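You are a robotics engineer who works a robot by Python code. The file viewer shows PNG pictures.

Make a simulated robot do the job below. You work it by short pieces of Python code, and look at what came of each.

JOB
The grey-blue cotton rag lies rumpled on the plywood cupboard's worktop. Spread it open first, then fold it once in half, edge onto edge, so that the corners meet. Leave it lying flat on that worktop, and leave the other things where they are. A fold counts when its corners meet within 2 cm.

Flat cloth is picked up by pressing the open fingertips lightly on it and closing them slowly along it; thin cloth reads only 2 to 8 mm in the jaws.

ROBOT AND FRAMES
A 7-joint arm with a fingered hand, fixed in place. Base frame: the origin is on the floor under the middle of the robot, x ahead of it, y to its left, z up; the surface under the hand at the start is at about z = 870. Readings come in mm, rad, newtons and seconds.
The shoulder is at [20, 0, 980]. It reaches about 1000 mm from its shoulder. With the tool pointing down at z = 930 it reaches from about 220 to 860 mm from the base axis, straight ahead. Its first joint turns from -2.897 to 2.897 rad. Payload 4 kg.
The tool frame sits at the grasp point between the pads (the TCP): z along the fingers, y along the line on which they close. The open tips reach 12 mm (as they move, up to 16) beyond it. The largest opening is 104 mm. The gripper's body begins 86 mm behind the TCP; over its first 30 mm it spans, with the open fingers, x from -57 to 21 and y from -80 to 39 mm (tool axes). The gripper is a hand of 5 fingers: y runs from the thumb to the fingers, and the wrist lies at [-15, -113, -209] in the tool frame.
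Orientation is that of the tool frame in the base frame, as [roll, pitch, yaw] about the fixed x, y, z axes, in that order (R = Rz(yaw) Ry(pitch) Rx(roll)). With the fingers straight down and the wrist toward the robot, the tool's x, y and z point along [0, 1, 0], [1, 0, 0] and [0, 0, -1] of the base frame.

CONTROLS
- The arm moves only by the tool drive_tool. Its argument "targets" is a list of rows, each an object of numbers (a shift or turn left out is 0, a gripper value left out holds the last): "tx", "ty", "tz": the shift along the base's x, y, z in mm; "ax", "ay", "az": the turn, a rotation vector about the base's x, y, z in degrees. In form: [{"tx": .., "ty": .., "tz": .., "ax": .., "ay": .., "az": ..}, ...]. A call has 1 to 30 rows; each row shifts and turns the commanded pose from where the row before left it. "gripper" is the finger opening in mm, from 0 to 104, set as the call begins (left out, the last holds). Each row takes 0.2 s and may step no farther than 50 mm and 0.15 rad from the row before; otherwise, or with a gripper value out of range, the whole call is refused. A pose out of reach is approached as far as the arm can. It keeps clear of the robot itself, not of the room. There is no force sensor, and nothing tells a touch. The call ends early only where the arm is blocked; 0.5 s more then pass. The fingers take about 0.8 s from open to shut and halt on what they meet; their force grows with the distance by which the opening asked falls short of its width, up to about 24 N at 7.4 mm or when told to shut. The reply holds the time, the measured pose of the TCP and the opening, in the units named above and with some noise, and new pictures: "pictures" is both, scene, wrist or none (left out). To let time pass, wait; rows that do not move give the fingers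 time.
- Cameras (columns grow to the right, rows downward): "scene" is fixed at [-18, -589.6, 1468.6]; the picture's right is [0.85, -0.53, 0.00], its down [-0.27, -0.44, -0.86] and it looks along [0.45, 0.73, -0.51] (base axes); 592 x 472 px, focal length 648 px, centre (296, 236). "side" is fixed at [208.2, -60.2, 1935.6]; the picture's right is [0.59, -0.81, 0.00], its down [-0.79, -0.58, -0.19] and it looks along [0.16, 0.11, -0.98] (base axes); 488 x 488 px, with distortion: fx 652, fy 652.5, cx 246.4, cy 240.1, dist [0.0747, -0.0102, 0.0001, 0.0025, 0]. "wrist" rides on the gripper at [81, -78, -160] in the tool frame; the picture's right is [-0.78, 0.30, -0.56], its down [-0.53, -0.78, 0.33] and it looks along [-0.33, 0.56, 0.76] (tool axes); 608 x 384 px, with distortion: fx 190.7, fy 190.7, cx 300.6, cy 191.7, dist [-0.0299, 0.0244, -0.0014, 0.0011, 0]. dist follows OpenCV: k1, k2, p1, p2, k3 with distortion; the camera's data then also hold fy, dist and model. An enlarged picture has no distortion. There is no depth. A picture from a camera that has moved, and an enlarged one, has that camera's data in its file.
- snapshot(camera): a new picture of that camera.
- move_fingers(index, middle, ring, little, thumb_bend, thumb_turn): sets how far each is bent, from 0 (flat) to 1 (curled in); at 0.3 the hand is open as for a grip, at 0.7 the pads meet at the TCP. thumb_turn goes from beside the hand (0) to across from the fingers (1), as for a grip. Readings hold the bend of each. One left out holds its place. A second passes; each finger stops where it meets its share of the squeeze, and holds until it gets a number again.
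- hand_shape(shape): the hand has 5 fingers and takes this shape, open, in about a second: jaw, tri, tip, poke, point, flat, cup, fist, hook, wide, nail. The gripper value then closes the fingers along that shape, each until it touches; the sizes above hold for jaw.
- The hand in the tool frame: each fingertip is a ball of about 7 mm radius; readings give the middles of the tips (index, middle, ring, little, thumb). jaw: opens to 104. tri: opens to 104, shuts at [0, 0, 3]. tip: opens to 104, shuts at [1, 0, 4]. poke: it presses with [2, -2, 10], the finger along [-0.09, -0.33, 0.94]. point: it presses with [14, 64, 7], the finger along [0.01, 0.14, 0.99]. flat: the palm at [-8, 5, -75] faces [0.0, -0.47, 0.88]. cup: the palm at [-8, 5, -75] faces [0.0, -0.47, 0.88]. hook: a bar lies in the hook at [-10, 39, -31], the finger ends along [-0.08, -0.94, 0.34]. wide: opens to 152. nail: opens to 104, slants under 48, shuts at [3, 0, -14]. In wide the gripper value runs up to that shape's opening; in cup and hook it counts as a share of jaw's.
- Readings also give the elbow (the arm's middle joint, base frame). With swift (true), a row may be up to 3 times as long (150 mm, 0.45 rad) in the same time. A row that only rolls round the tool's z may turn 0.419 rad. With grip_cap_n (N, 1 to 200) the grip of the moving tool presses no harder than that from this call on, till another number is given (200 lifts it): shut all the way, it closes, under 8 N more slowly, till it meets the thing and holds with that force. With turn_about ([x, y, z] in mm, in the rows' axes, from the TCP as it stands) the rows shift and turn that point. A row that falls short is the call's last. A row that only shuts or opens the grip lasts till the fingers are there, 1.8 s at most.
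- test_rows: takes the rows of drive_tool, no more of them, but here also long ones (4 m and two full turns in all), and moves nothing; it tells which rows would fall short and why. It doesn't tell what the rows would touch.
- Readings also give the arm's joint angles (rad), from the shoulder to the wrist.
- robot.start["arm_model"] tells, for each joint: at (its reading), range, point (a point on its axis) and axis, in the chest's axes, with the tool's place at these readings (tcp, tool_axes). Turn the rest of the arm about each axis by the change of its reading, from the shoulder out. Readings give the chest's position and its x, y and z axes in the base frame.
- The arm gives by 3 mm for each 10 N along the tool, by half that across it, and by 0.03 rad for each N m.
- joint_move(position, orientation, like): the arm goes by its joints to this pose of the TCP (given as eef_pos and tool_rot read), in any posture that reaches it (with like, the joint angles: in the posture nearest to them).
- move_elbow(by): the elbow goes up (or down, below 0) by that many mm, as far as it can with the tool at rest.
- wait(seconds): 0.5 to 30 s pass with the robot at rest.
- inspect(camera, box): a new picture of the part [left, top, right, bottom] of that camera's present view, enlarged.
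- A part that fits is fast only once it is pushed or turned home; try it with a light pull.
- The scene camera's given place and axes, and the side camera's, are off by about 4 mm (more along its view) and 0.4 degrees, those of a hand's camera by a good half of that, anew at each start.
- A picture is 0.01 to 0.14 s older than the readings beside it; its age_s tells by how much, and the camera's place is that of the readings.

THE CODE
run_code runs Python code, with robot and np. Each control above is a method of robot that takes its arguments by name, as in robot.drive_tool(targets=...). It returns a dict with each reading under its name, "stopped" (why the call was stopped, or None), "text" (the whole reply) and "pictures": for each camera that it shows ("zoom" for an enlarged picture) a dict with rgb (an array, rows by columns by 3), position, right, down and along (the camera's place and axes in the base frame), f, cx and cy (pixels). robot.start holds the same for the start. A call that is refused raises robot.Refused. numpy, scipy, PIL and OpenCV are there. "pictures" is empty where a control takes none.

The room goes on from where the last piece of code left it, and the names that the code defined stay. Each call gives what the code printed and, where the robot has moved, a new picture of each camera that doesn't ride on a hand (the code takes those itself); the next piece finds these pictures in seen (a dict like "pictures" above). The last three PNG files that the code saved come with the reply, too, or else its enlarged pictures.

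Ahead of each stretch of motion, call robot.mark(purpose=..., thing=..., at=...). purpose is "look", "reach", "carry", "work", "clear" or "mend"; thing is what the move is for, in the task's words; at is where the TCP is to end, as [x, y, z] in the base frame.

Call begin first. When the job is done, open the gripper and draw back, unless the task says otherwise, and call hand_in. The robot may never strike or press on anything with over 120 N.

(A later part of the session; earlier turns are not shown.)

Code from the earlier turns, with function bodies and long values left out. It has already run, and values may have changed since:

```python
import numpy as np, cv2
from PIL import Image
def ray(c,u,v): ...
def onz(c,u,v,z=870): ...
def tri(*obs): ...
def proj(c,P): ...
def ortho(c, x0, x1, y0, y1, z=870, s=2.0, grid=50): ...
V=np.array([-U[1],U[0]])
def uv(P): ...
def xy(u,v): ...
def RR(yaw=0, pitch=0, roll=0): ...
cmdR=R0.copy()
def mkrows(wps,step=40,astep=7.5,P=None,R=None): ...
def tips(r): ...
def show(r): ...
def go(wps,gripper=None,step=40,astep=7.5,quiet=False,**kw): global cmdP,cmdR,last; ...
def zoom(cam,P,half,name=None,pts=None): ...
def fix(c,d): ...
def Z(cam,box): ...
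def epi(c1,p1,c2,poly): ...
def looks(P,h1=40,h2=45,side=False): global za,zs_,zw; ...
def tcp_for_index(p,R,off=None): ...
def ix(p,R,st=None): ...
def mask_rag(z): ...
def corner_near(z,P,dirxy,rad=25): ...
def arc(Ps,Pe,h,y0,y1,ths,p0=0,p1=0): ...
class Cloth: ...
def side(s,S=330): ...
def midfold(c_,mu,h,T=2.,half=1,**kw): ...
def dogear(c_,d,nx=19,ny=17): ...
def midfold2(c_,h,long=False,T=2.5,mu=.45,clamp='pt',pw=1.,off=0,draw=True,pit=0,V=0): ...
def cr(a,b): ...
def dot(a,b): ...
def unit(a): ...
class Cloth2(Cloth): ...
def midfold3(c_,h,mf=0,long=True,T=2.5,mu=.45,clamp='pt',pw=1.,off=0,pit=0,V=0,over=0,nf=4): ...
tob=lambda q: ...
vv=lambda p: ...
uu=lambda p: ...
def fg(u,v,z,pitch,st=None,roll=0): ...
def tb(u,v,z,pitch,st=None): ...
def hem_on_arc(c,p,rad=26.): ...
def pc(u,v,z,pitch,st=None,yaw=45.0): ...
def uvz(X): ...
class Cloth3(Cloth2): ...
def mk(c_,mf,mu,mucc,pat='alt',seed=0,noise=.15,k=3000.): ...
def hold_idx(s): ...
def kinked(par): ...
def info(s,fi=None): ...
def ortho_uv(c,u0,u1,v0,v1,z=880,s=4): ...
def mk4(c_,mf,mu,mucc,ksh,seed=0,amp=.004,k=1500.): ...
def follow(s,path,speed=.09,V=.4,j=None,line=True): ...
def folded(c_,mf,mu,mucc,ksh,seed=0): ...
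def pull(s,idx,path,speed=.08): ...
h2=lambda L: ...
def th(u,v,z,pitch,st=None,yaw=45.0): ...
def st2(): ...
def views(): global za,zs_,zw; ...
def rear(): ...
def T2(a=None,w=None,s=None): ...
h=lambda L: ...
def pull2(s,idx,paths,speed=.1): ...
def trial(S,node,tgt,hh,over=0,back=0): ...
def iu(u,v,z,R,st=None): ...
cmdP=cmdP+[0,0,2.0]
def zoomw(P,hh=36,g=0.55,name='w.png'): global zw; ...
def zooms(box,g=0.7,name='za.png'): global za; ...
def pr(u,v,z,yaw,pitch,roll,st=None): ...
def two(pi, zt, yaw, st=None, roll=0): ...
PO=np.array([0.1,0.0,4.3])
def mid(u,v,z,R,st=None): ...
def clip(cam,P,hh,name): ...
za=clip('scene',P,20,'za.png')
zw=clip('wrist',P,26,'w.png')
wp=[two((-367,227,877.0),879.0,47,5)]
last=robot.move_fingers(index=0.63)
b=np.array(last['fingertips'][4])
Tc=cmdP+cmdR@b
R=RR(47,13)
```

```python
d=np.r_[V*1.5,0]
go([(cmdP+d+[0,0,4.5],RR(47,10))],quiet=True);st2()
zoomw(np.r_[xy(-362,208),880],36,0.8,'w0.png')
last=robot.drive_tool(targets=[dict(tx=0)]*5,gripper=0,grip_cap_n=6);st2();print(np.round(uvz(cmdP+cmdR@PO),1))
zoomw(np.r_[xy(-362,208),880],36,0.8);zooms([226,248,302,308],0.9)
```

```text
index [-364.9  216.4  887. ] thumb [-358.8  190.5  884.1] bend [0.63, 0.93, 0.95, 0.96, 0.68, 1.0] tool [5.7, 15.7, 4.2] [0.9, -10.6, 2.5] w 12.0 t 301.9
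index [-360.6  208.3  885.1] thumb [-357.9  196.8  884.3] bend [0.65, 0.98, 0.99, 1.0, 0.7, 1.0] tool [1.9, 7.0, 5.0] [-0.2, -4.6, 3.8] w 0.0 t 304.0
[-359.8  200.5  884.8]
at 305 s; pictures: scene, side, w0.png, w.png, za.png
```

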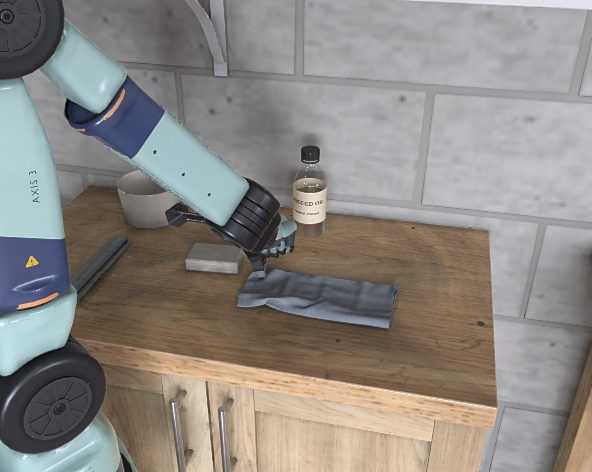

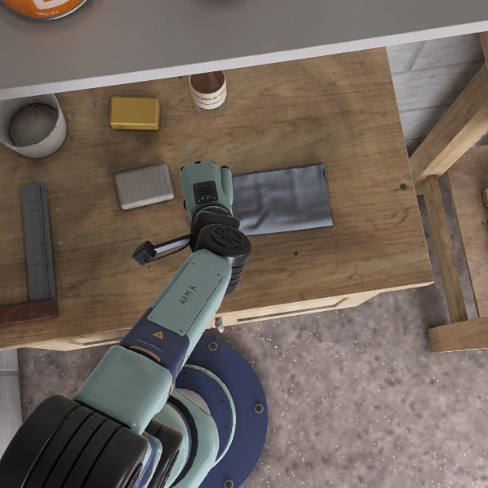

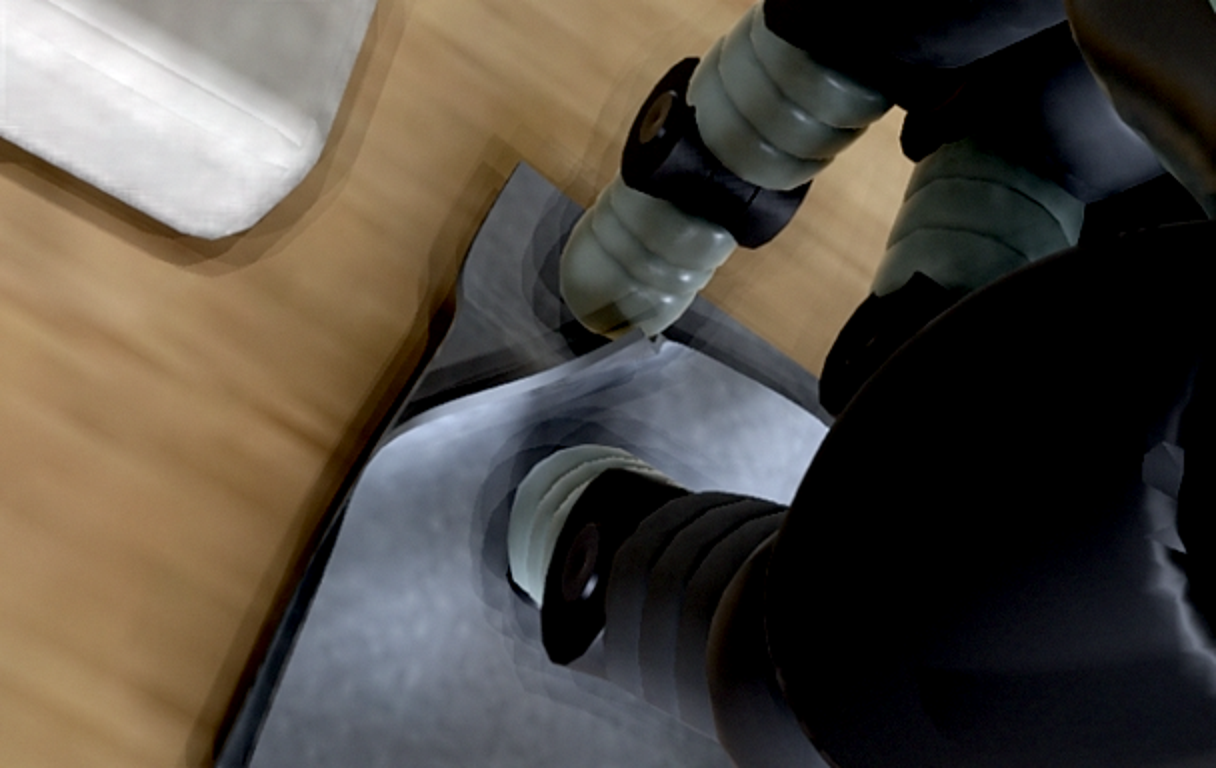

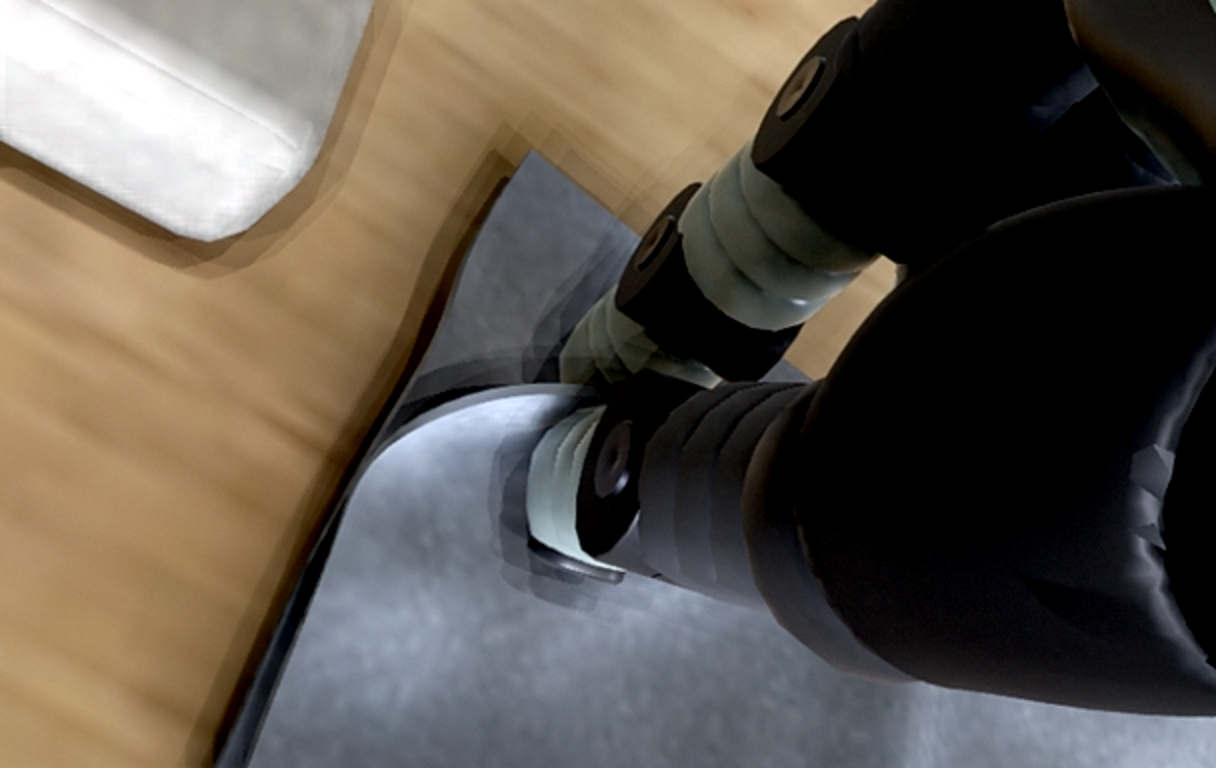

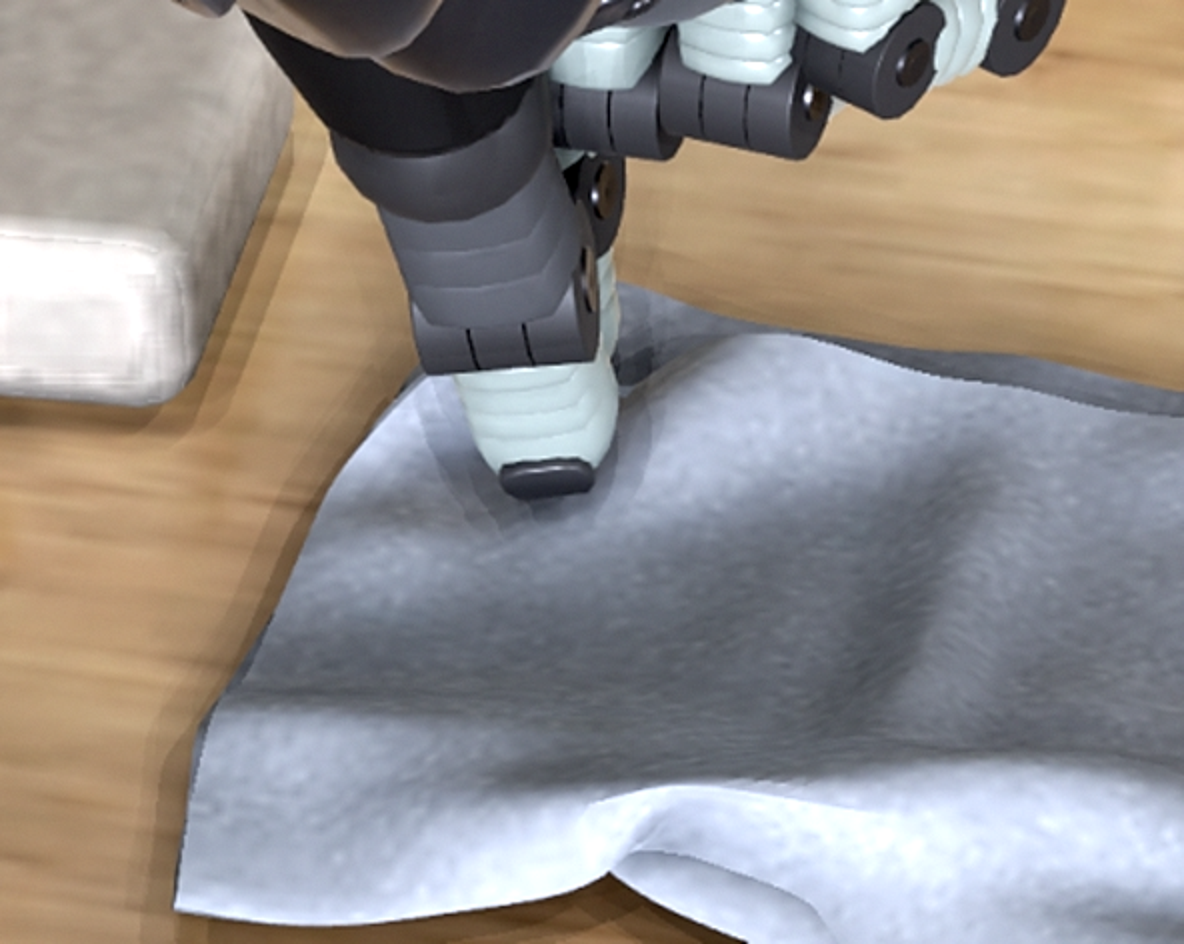

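```python
D0=uvz(onz(zw,531/2,151/2,875));print('D',np.round(D0,1),'L',np.round(uvz(onz(za,175/2,910/2,875)),1))
wp=[pr(-361,207,899,50,1,0,6),pr(-366,223,903,58,-16,0,5)]
robot.mark(purpose='work',thing='rag',at=wp[-1][0].round().tolist())
go(wp,quiet=True,astep=4);st2();print(last['joint angles'])
zoomw(np.r_[xy(-345,185),880],62,0.8);zooms([228,245,408,345],0.9)
```

```text
D [-377.2  231.8  875. ] L [-372.3  119.6  875. ]
index [-367.7  229.1  900.7] thumb [-362.2  220.   904.9] bend [0.66, 1.0, 1.0, 1.0, 0.7, 1.0] tool [1.9, 7.0, 5.0] [-1.2, -4.0, 3.7] w 0.0 t 306.6
[-0.447, 0.222, -0.089, 1.943, -2.773, -0.716, 2.239]
at 307 s; pictures: scene, side, w.png, za.png
```

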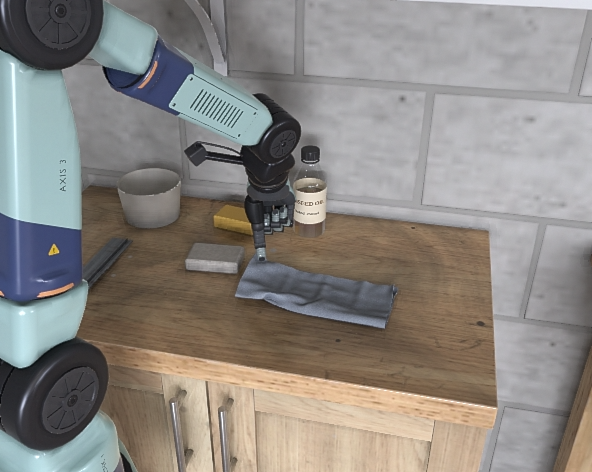

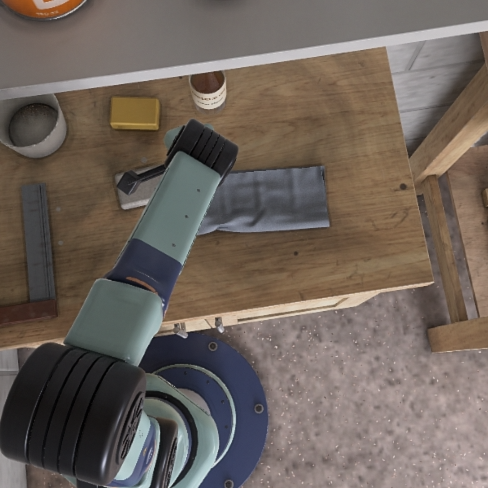

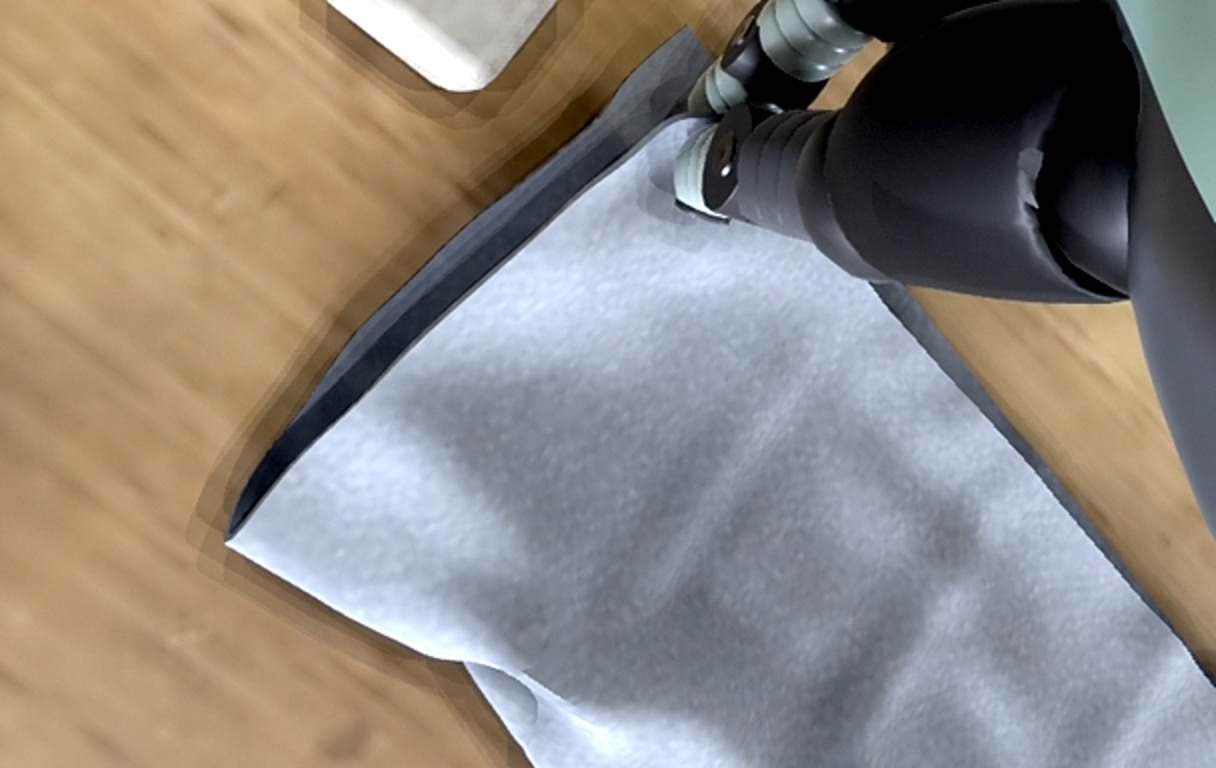

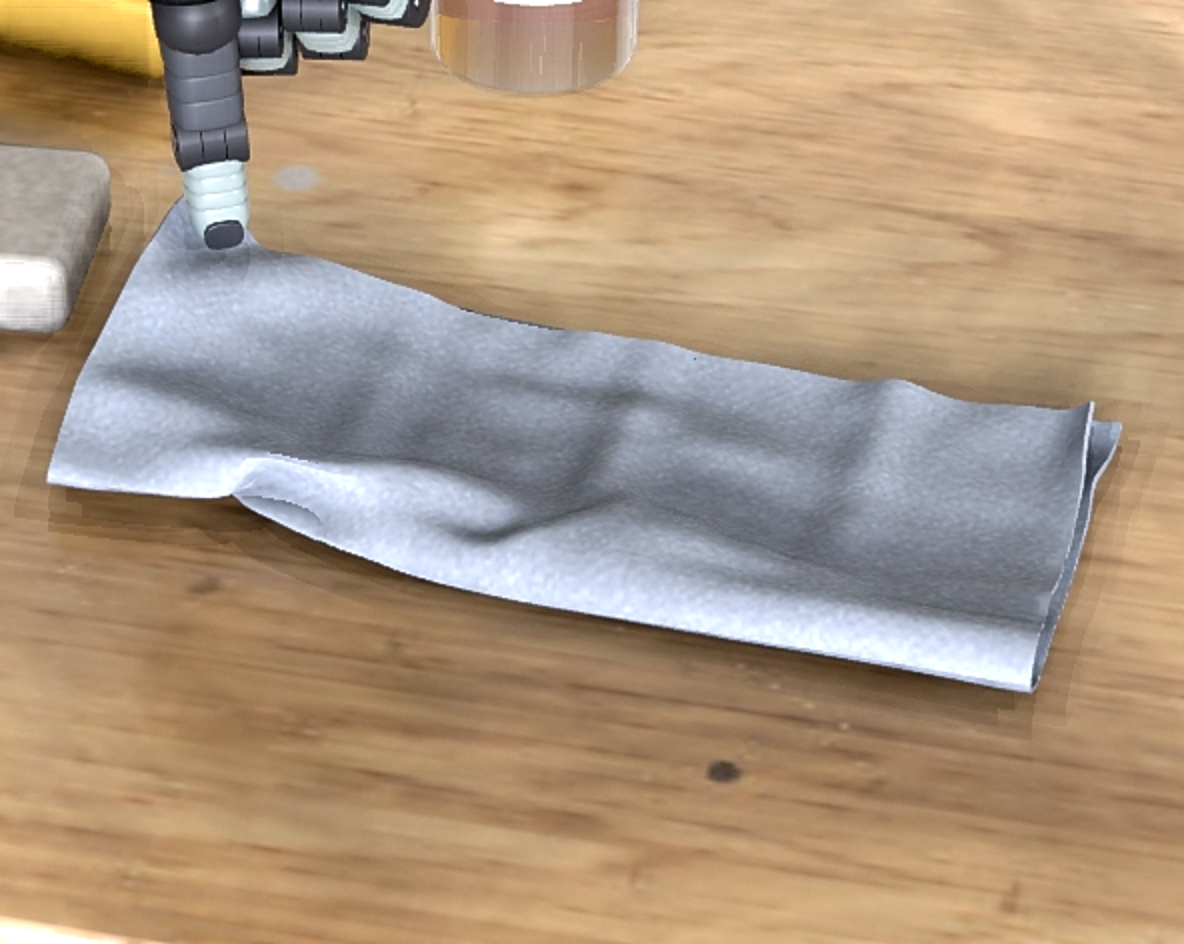

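```python
print('D',np.round(uvz(onz(zw,687/2,26/2,875)),1),'L',T2((48,481),(225,542)))
for p in [(595,120),(470,225),(355,333),(290,425)]: print('bottom edge',np.round(uvz(onz(zw,p[0]/2,p[1]/2,874)),1))
hs=h([(48,481),(75,385),(100,335),(135,265),(170,210),(185,198)])
for p in h([(300,460),(385,368),(480,280),(560,205),(630,155),(675,119)]):
    X,e=epi(zw,p,za,hs);print(p,np.round(uvz(X),1),e)
zoomw(np.r_[xy(-368,225),890],28,0.7)
```

```text
D [-377.4  241.9  875. ] L (array([-379.6,  132.9,  882.5]), [0.3, 0.3])
bottom edge [-378.3  217.   874. ]
bottom edge [-382.5  189.   874. ]
bottom edge [-384.7  164.6  874. ]
bottom edge [-382.4  148.5  874. ]
(150.0, 230.0) [-380.7  147.5  886.1] [0.0, 0.0]
(192.5, 184.0) [-381.6  164.6  890.8] [0.0, 0.0]
(240.0, 140.0) [-380.7  182.8  894.2] [0.1, 0.1]
(280.0, 102.5) [-379.9  199.   897.3] [0.0, 0.0]
(315.0, 77.5) [-377.6  211.7  901.1] [0.0, 0.0]
(337.5, 59.5) [-376.4  220.7  902.8] [0.0, 0.0]
at 307 s; pictures: w.png
```

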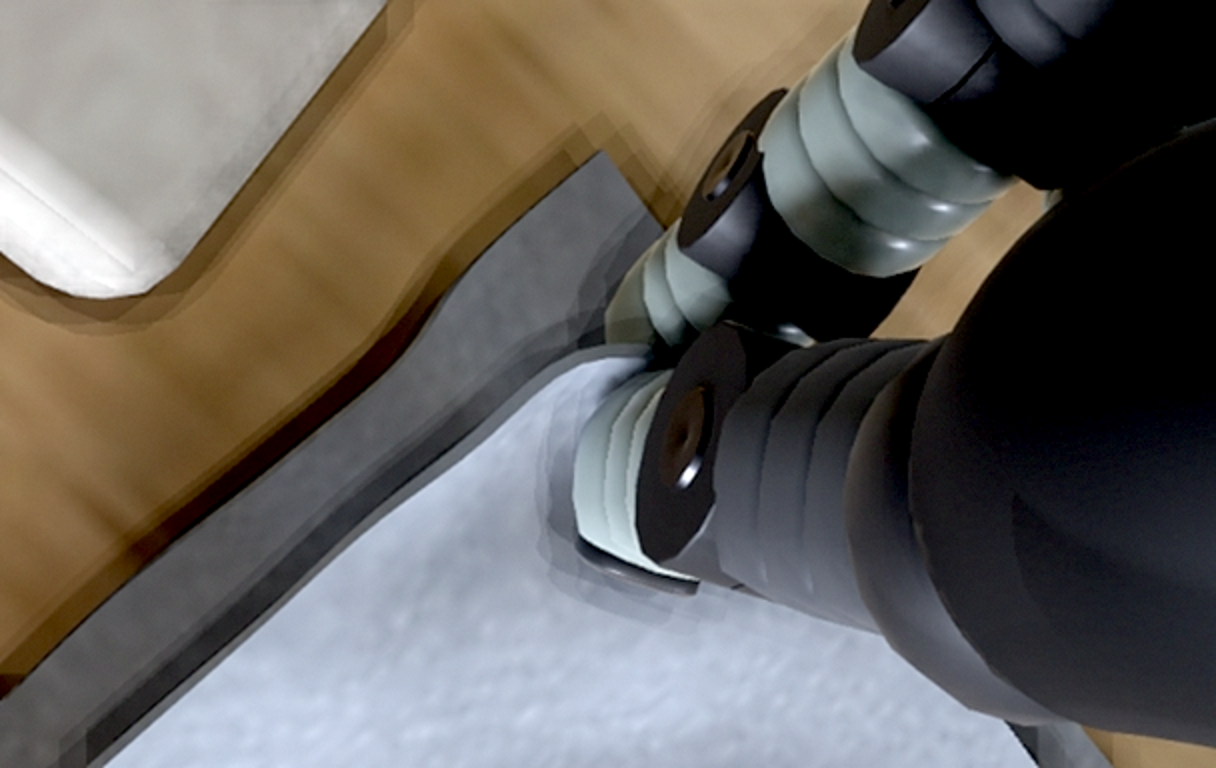

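```python
wp=[pr(-367,228,893,58,-14,0,5),pr(-367,229,884,58,-8,0,5)]
robot.mark(purpose='work',thing='rag',at=wp[-1][0].round().tolist())
go(wp,quiet=True,astep=4);st2()
zoomw(np.r_[xy(-365,222),880],34,0.7,'w0.png')
wp=[(cmdP,None),pr(-368,235,883.5,58,-4,0),pr(-369,240,882,58,1,0,4),pr(-371,246,881,58,5,0,3)]
go(wp,gripper=12,grip_cap_n=12,quiet=True,astep=4);st2()
zoomw(np.r_[xy(-365,226),880],34,0.7);zooms([226,240,302,300],0.9)
```

```text
index [-369.1  236.1  882. ] thumb [-363.4  225.6  885.4] bend [0.66, 1.0, 1.0, 1.0, 0.7, 1.0] tool [1.9, 7.0, 5.0] [-1.1, -4.9, 3.2] w 0.0 t 308.2
index [-372.2  259.5  881.3] thumb [-364.8  233.1  880.4] bend [0.64, 0.93, 0.95, 0.96, 0.66, 1.0] tool [0.4, 13.2, 4.1] [-0.6, -14.2, 2.6] w 11.0 t 311.8
at 312 s; pictures: scene, side, w0.png, w.png, za.png
```

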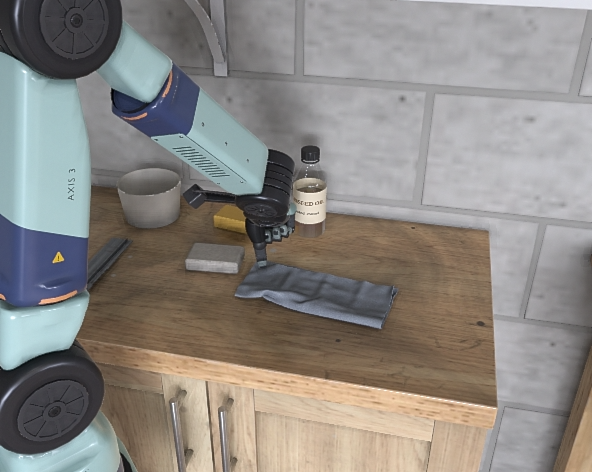

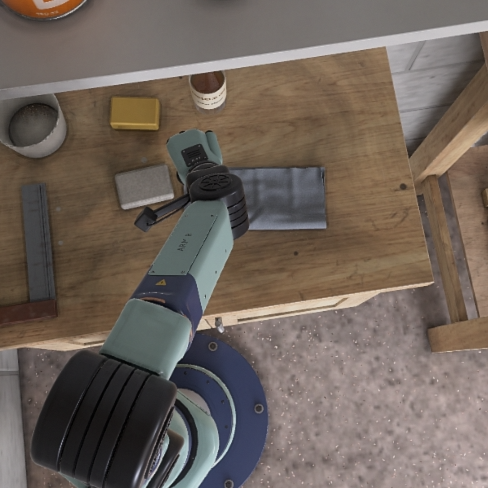

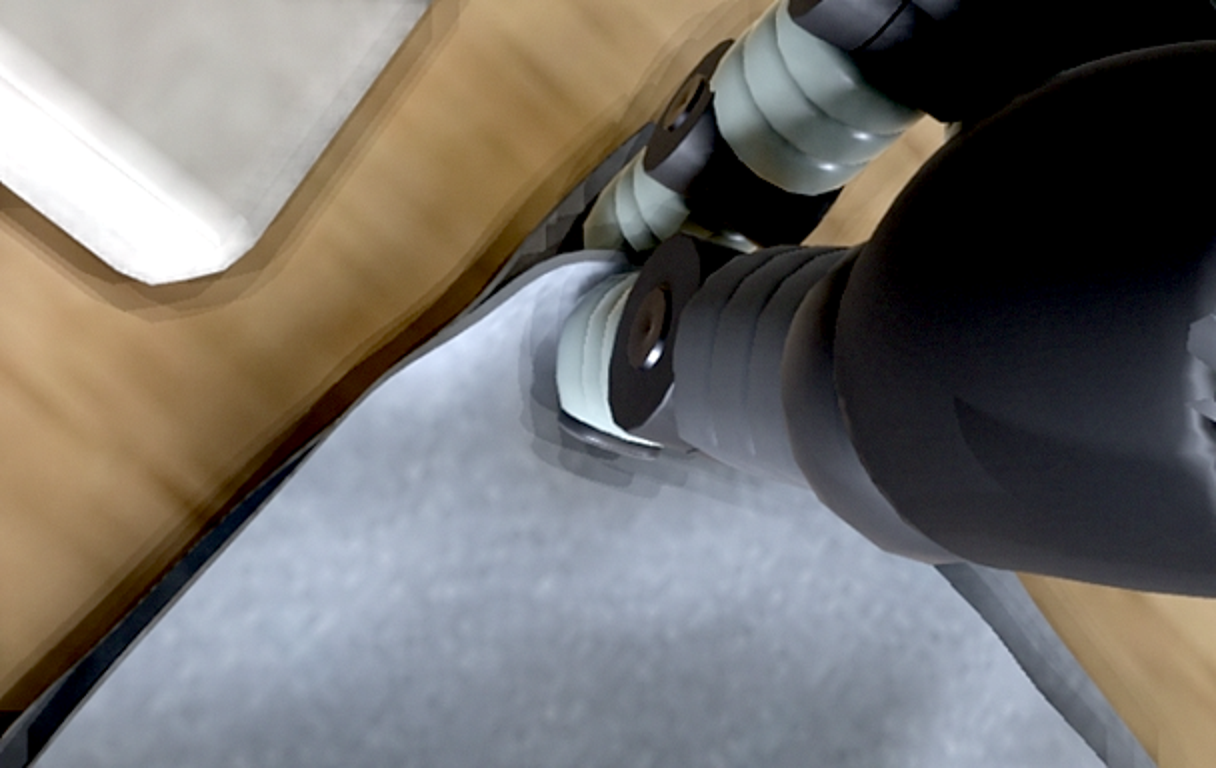

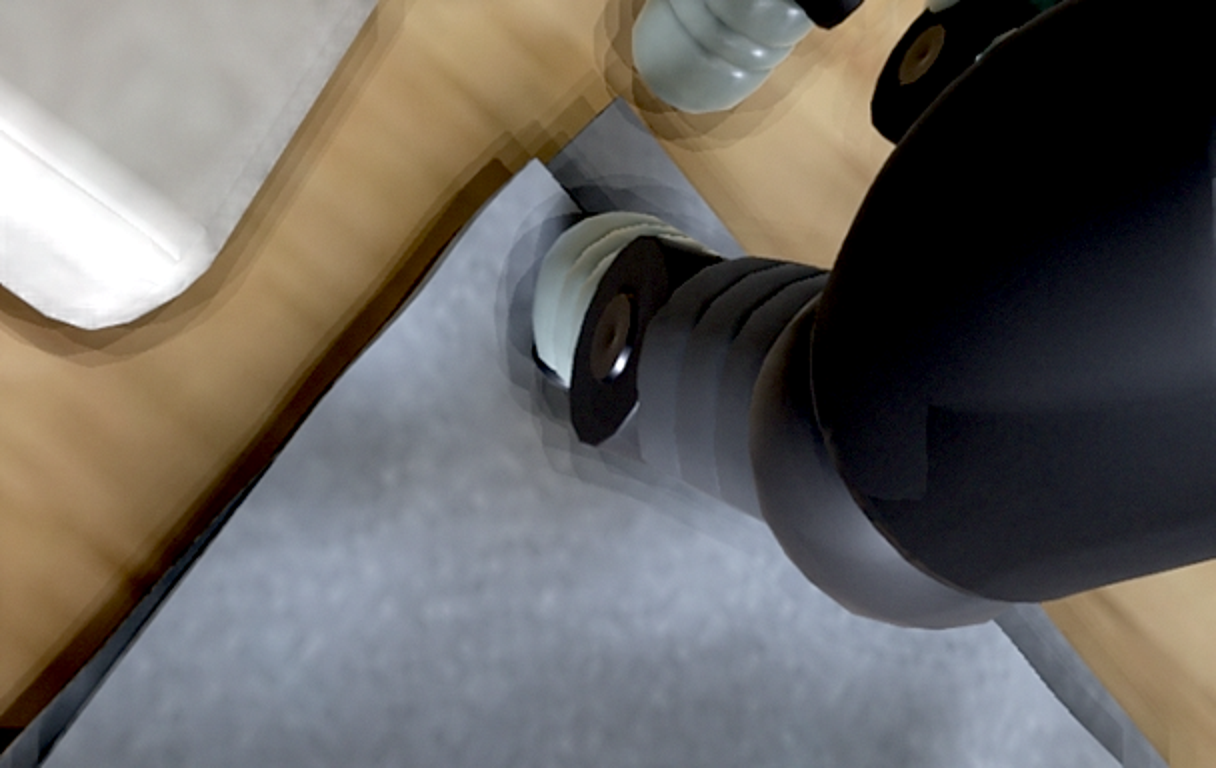

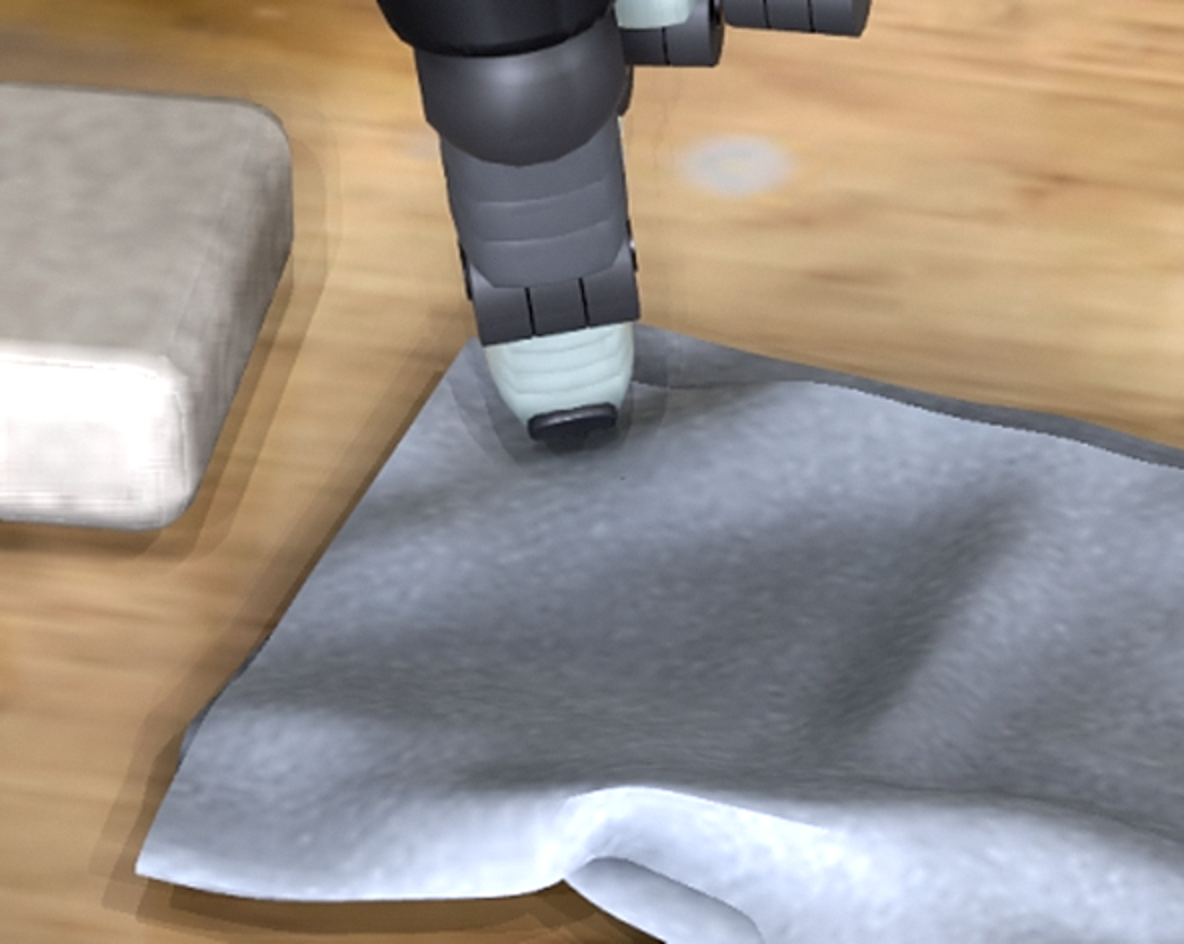

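```python
p0=cmdP.copy()
wp=[(p0+[0,0,8],None,4),(p0+[0,0,30],None,12)]
robot.mark(purpose='clear',thing='rag',at=np.r_[xy(-330,50),975].round().tolist())
go(wp,quiet=True)
go([pr(-355,170,950,52,2,0,30),pr(-330,50,975,45,0,0,35)],gripper=70,quiet=True);st2()
zoomw(np.r_[xy(-290,180),880],60,0.8);zooms([228,245,408,345],0.9)
zs_=Z('side',[175,140,345,260]);Image.fromarray((255*(zs_['rgb']/255.)**0.7).astype(np.uint8)).resize((976,976),Image.BICUBIC).save('zb.png')
```

```text
index [-330.5   94.   974.3] thumb [-329.9    7.1  975.3] bend [0.42, 0.93, 0.95, 0.96, 0.42, 1.0] tool [-0.4, 42.5, 4.4] [0.0, -44.4, 3.0] w 73.3 t 315.8
at 316 s; pictures: scene, side, w.png, za.png, zb.png
```

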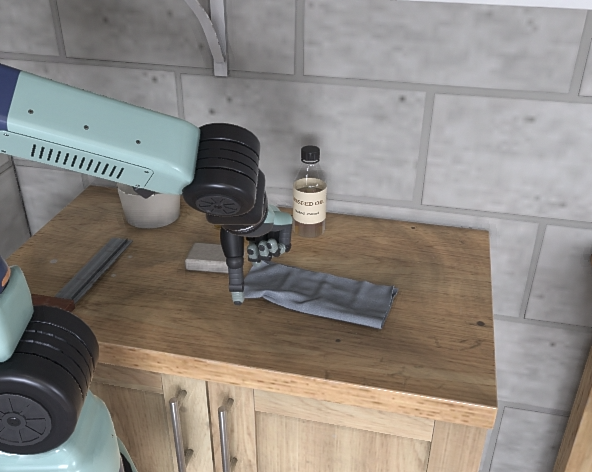

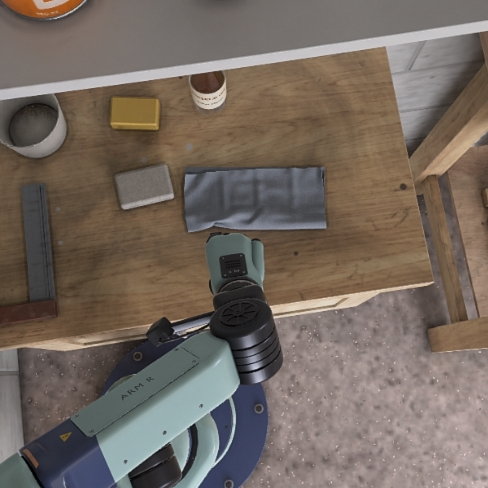

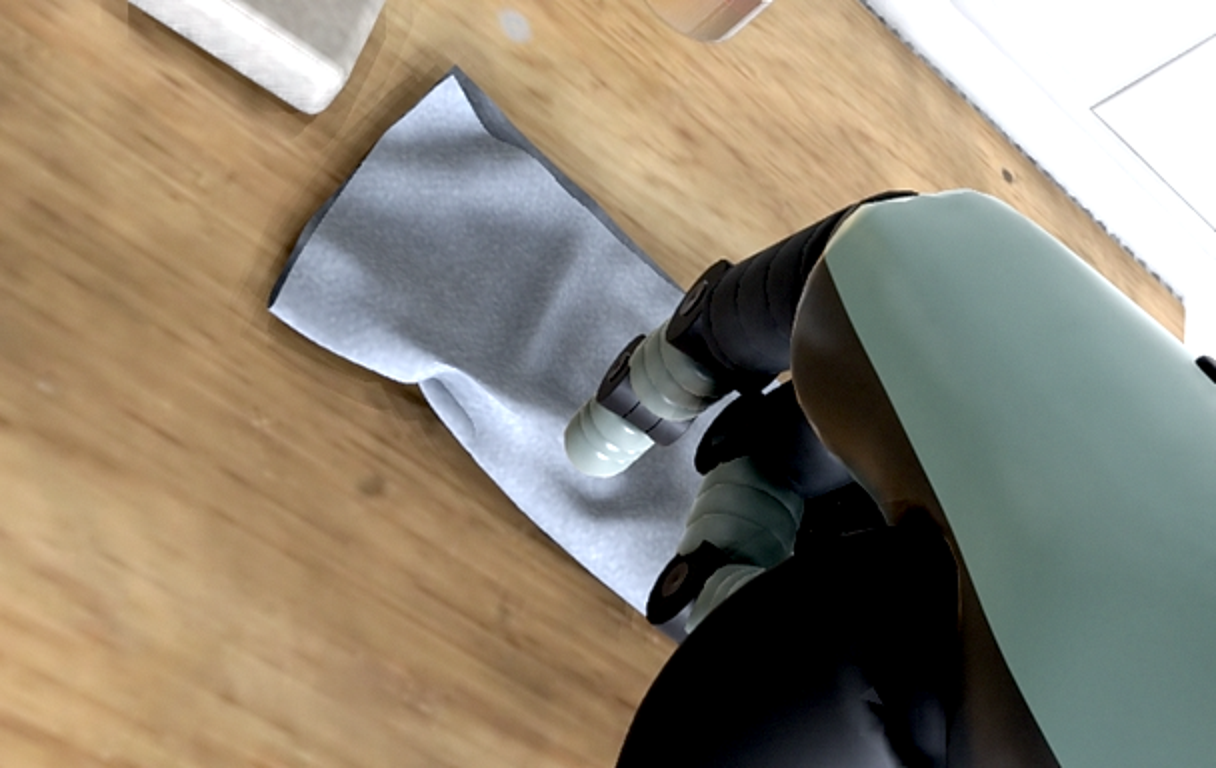

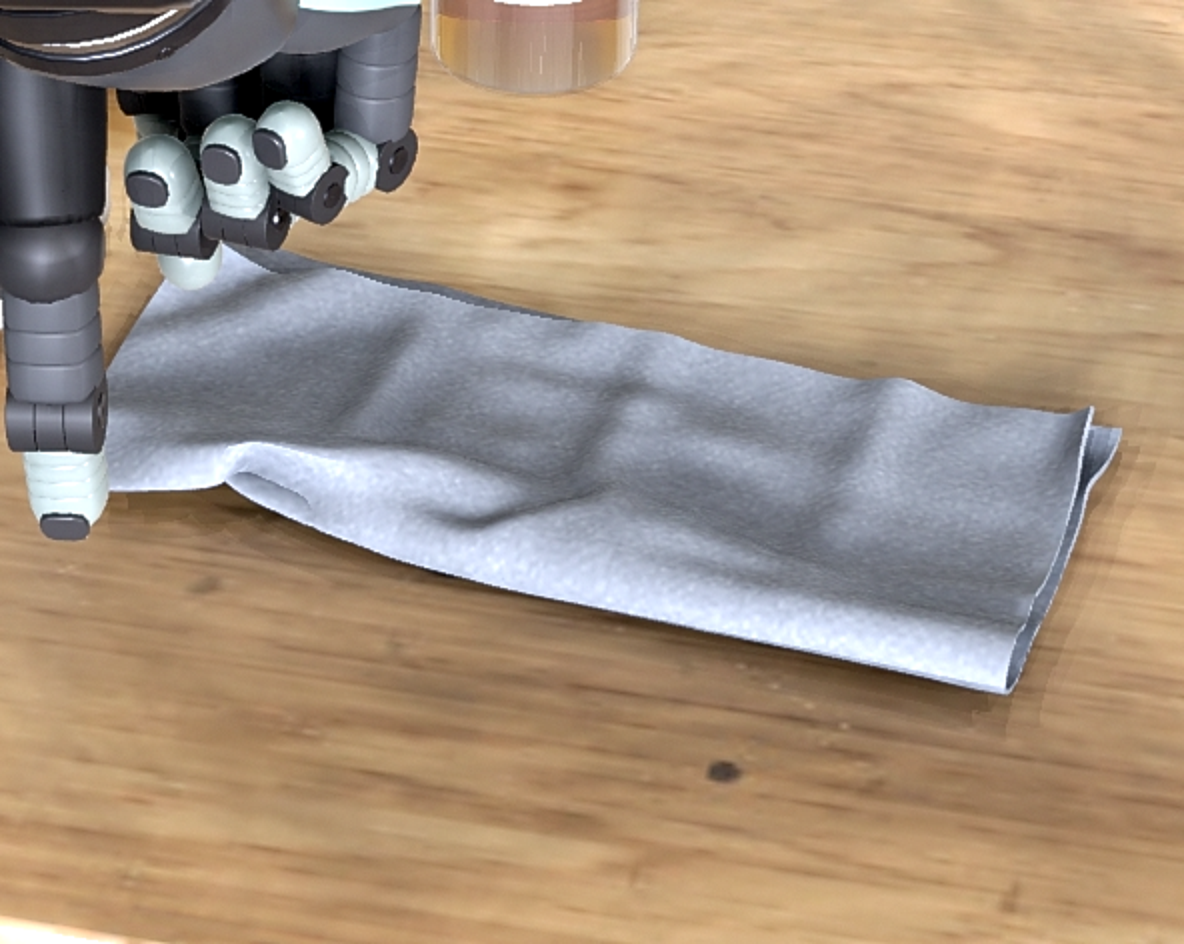

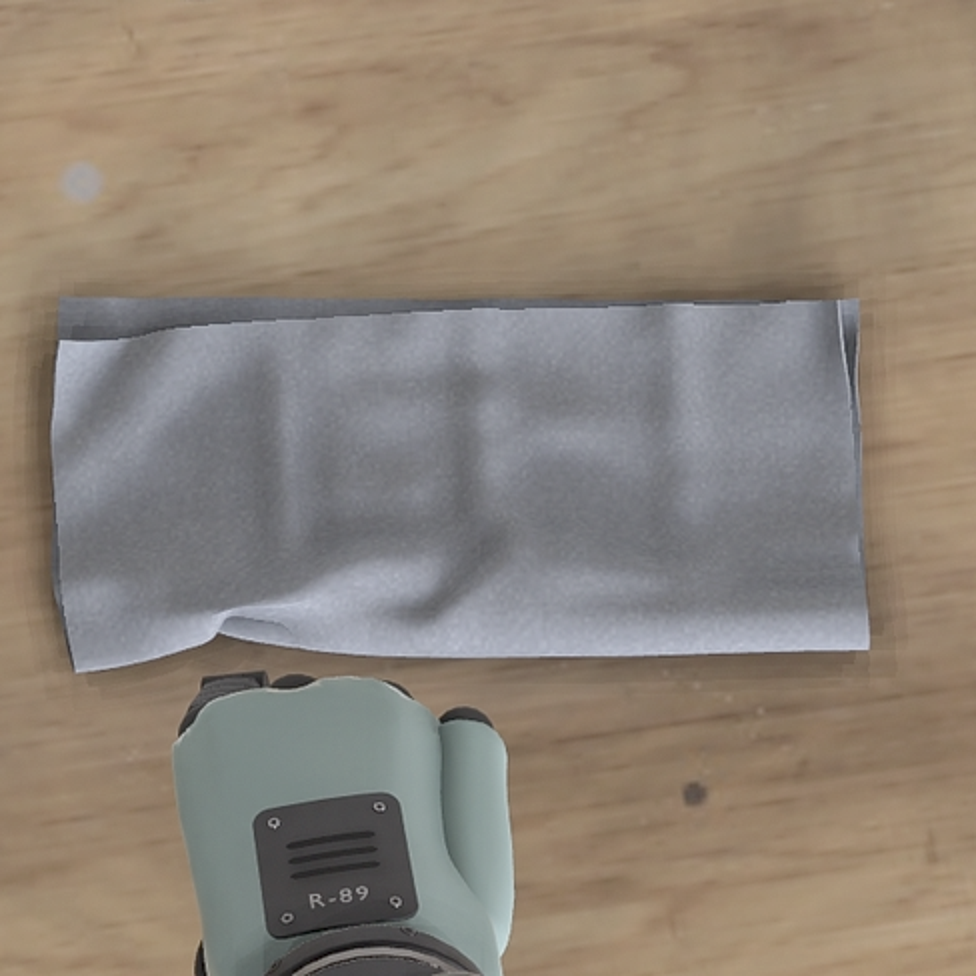

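```python
wp=pr(-340,-10,1040,45,0,0,35)
print(wp)
robot.mark(purpose='clear',thing='rag',at=[float(xy(-340,-10)[0]),float(xy(-340,-10)[1]),1040.])
r=go([wp],gripper=104)
import inspect as _i
```

```text
(array([ 256.16755011,   11.98530375, 1044.3       ]), array([[-0.70710678,  0.70710678,  0.        ],
       [ 0.70710678,  0.70710678,  0.        ],
       [ 0.        ,  0.        , -1.        ]]), 35)
t 317.0 pos [254.0, 10.8, 1045.7] cmd [ 256.2   12.  1044.3] w 93.7 stopped None
 tips [[291.1, 49.7, 1042.0], [258.1, 2.2, 1092.3], [266.4, -12.2, 1102.0], [274.0, -19.8, 1107.7], [211.9, -31.0, 1045.4]]
 q [0.586, -0.536, 0.082, 2.243, -2.449, -1.3, 1.695] elbow [-141.2, 105.1, 1309.5] bend [0.33, 0.93, 0.95, 0.96, 0.35, 0.98]
at 317 s; pictures: scene, side
```

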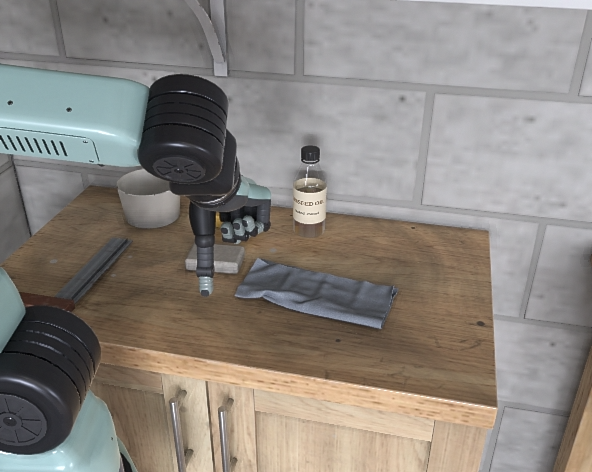

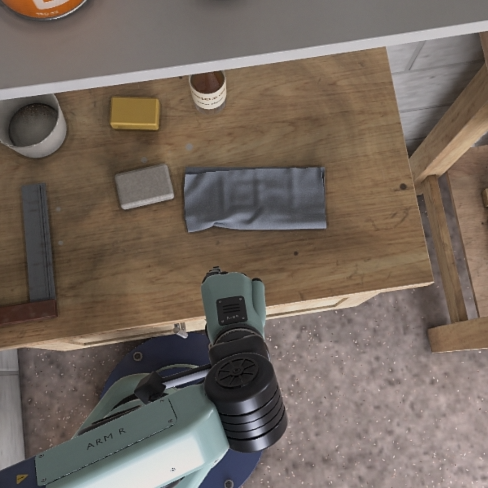

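```python
P=np.array([*xy(-375,245),875.])
za=clip('scene',P,22,'a.png'); zs_=clip('side',P,22,'s.png')
z=Z('side',[170,130,340,270]); Image.fromarray(z['rgb']).resize((z['rgb'].shape[1]*2,z['rgb'].shape[0]*2),Image.BICUBIC).save('o.png')
```

```text
at 321 s; pictures: a.png, s.png, o.png
```

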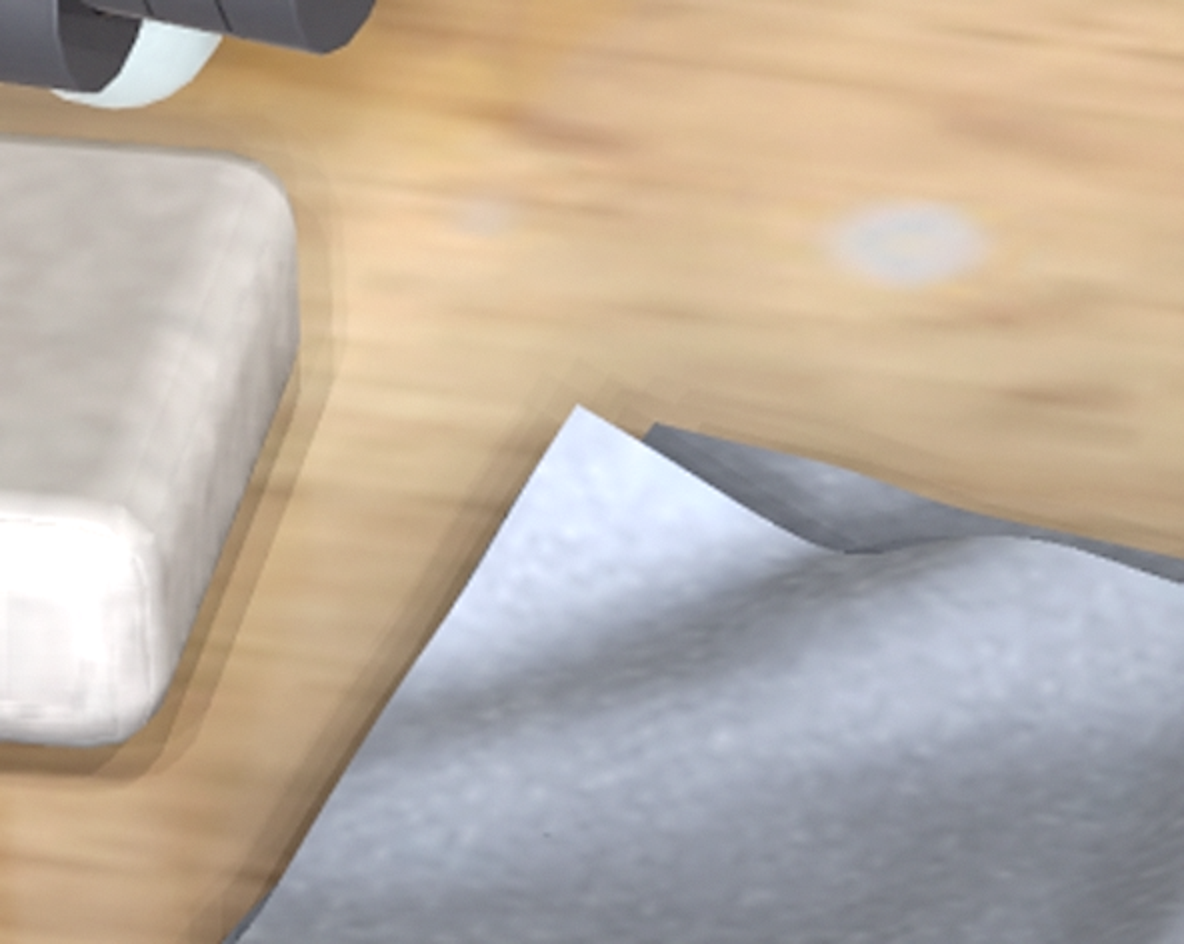

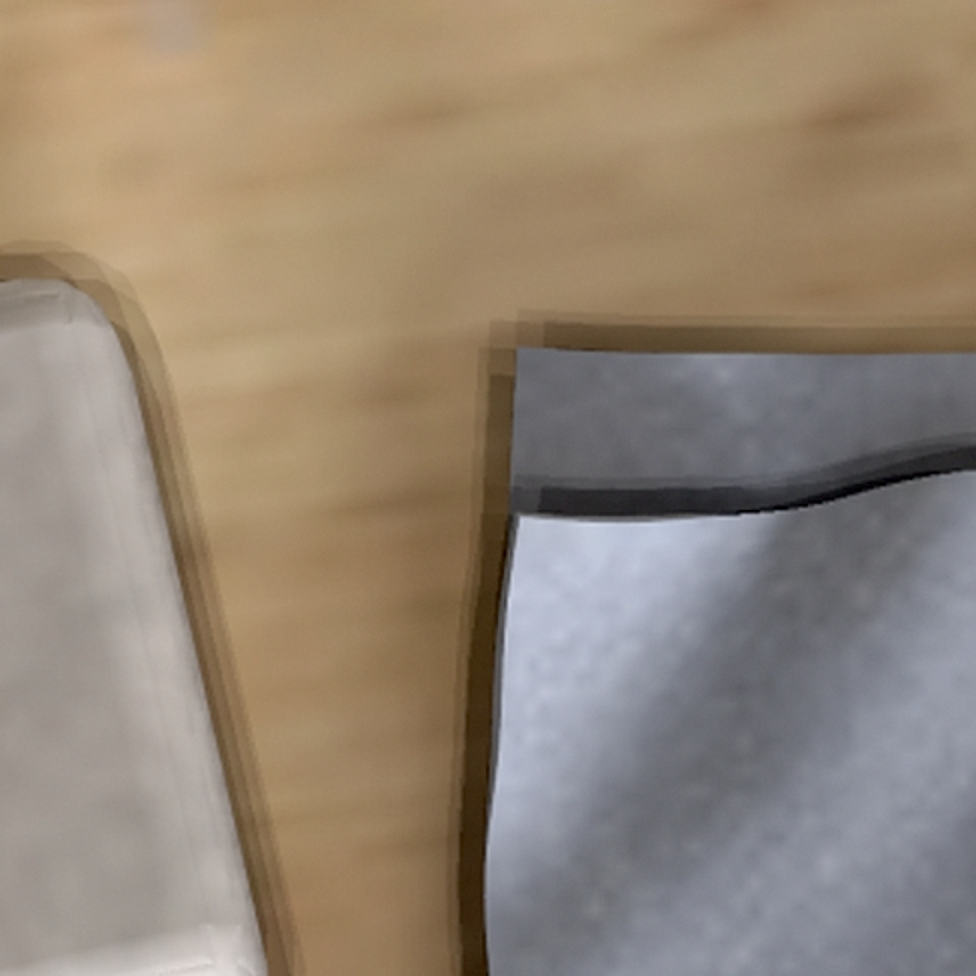

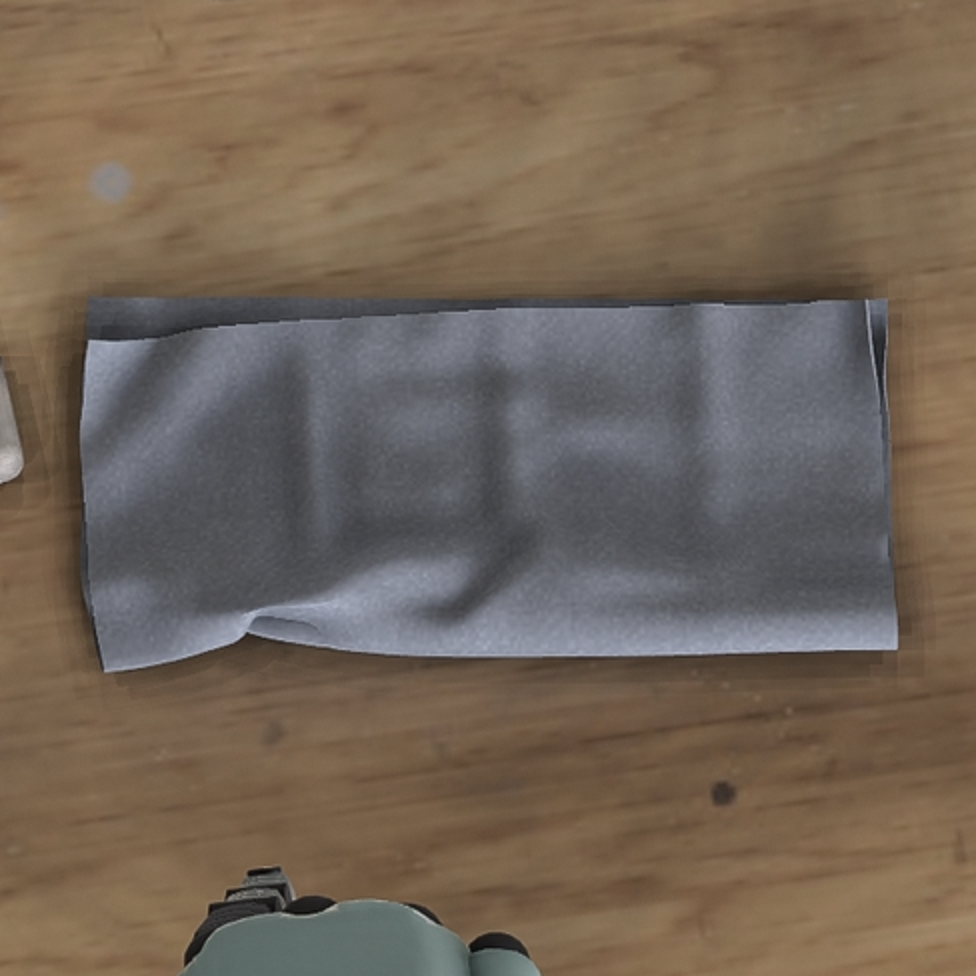

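```python
C,e1=T2(a=(578,404),s=(514,514)); D,e2=T2(a=(656,423),s=(517,347))
print(C,e1,D,e2,C-D,np.linalg.norm(C-D))
P=np.array([*xy(-148,222),875.])
za=clip('scene',P,22,'a.png'); zs_=clip('side',P,22,'s.png')
z=Z('scene',[220,215,415,370]); Image.fromarray(z['rgb']).resize((z['rgb'].shape[1]*2,z['rgb'].shape[0]*2),Image.BICUBIC).save('o.png')
```

```text
[-374.3  239.1  887.1] [1.1, 1.1] [-373.2  256.1  875. ] [1.2, 1.2] [ -1.1 -17.   12.1] 20.895454051060998
at 324 s; pictures: a.png, s.png, o.png
```

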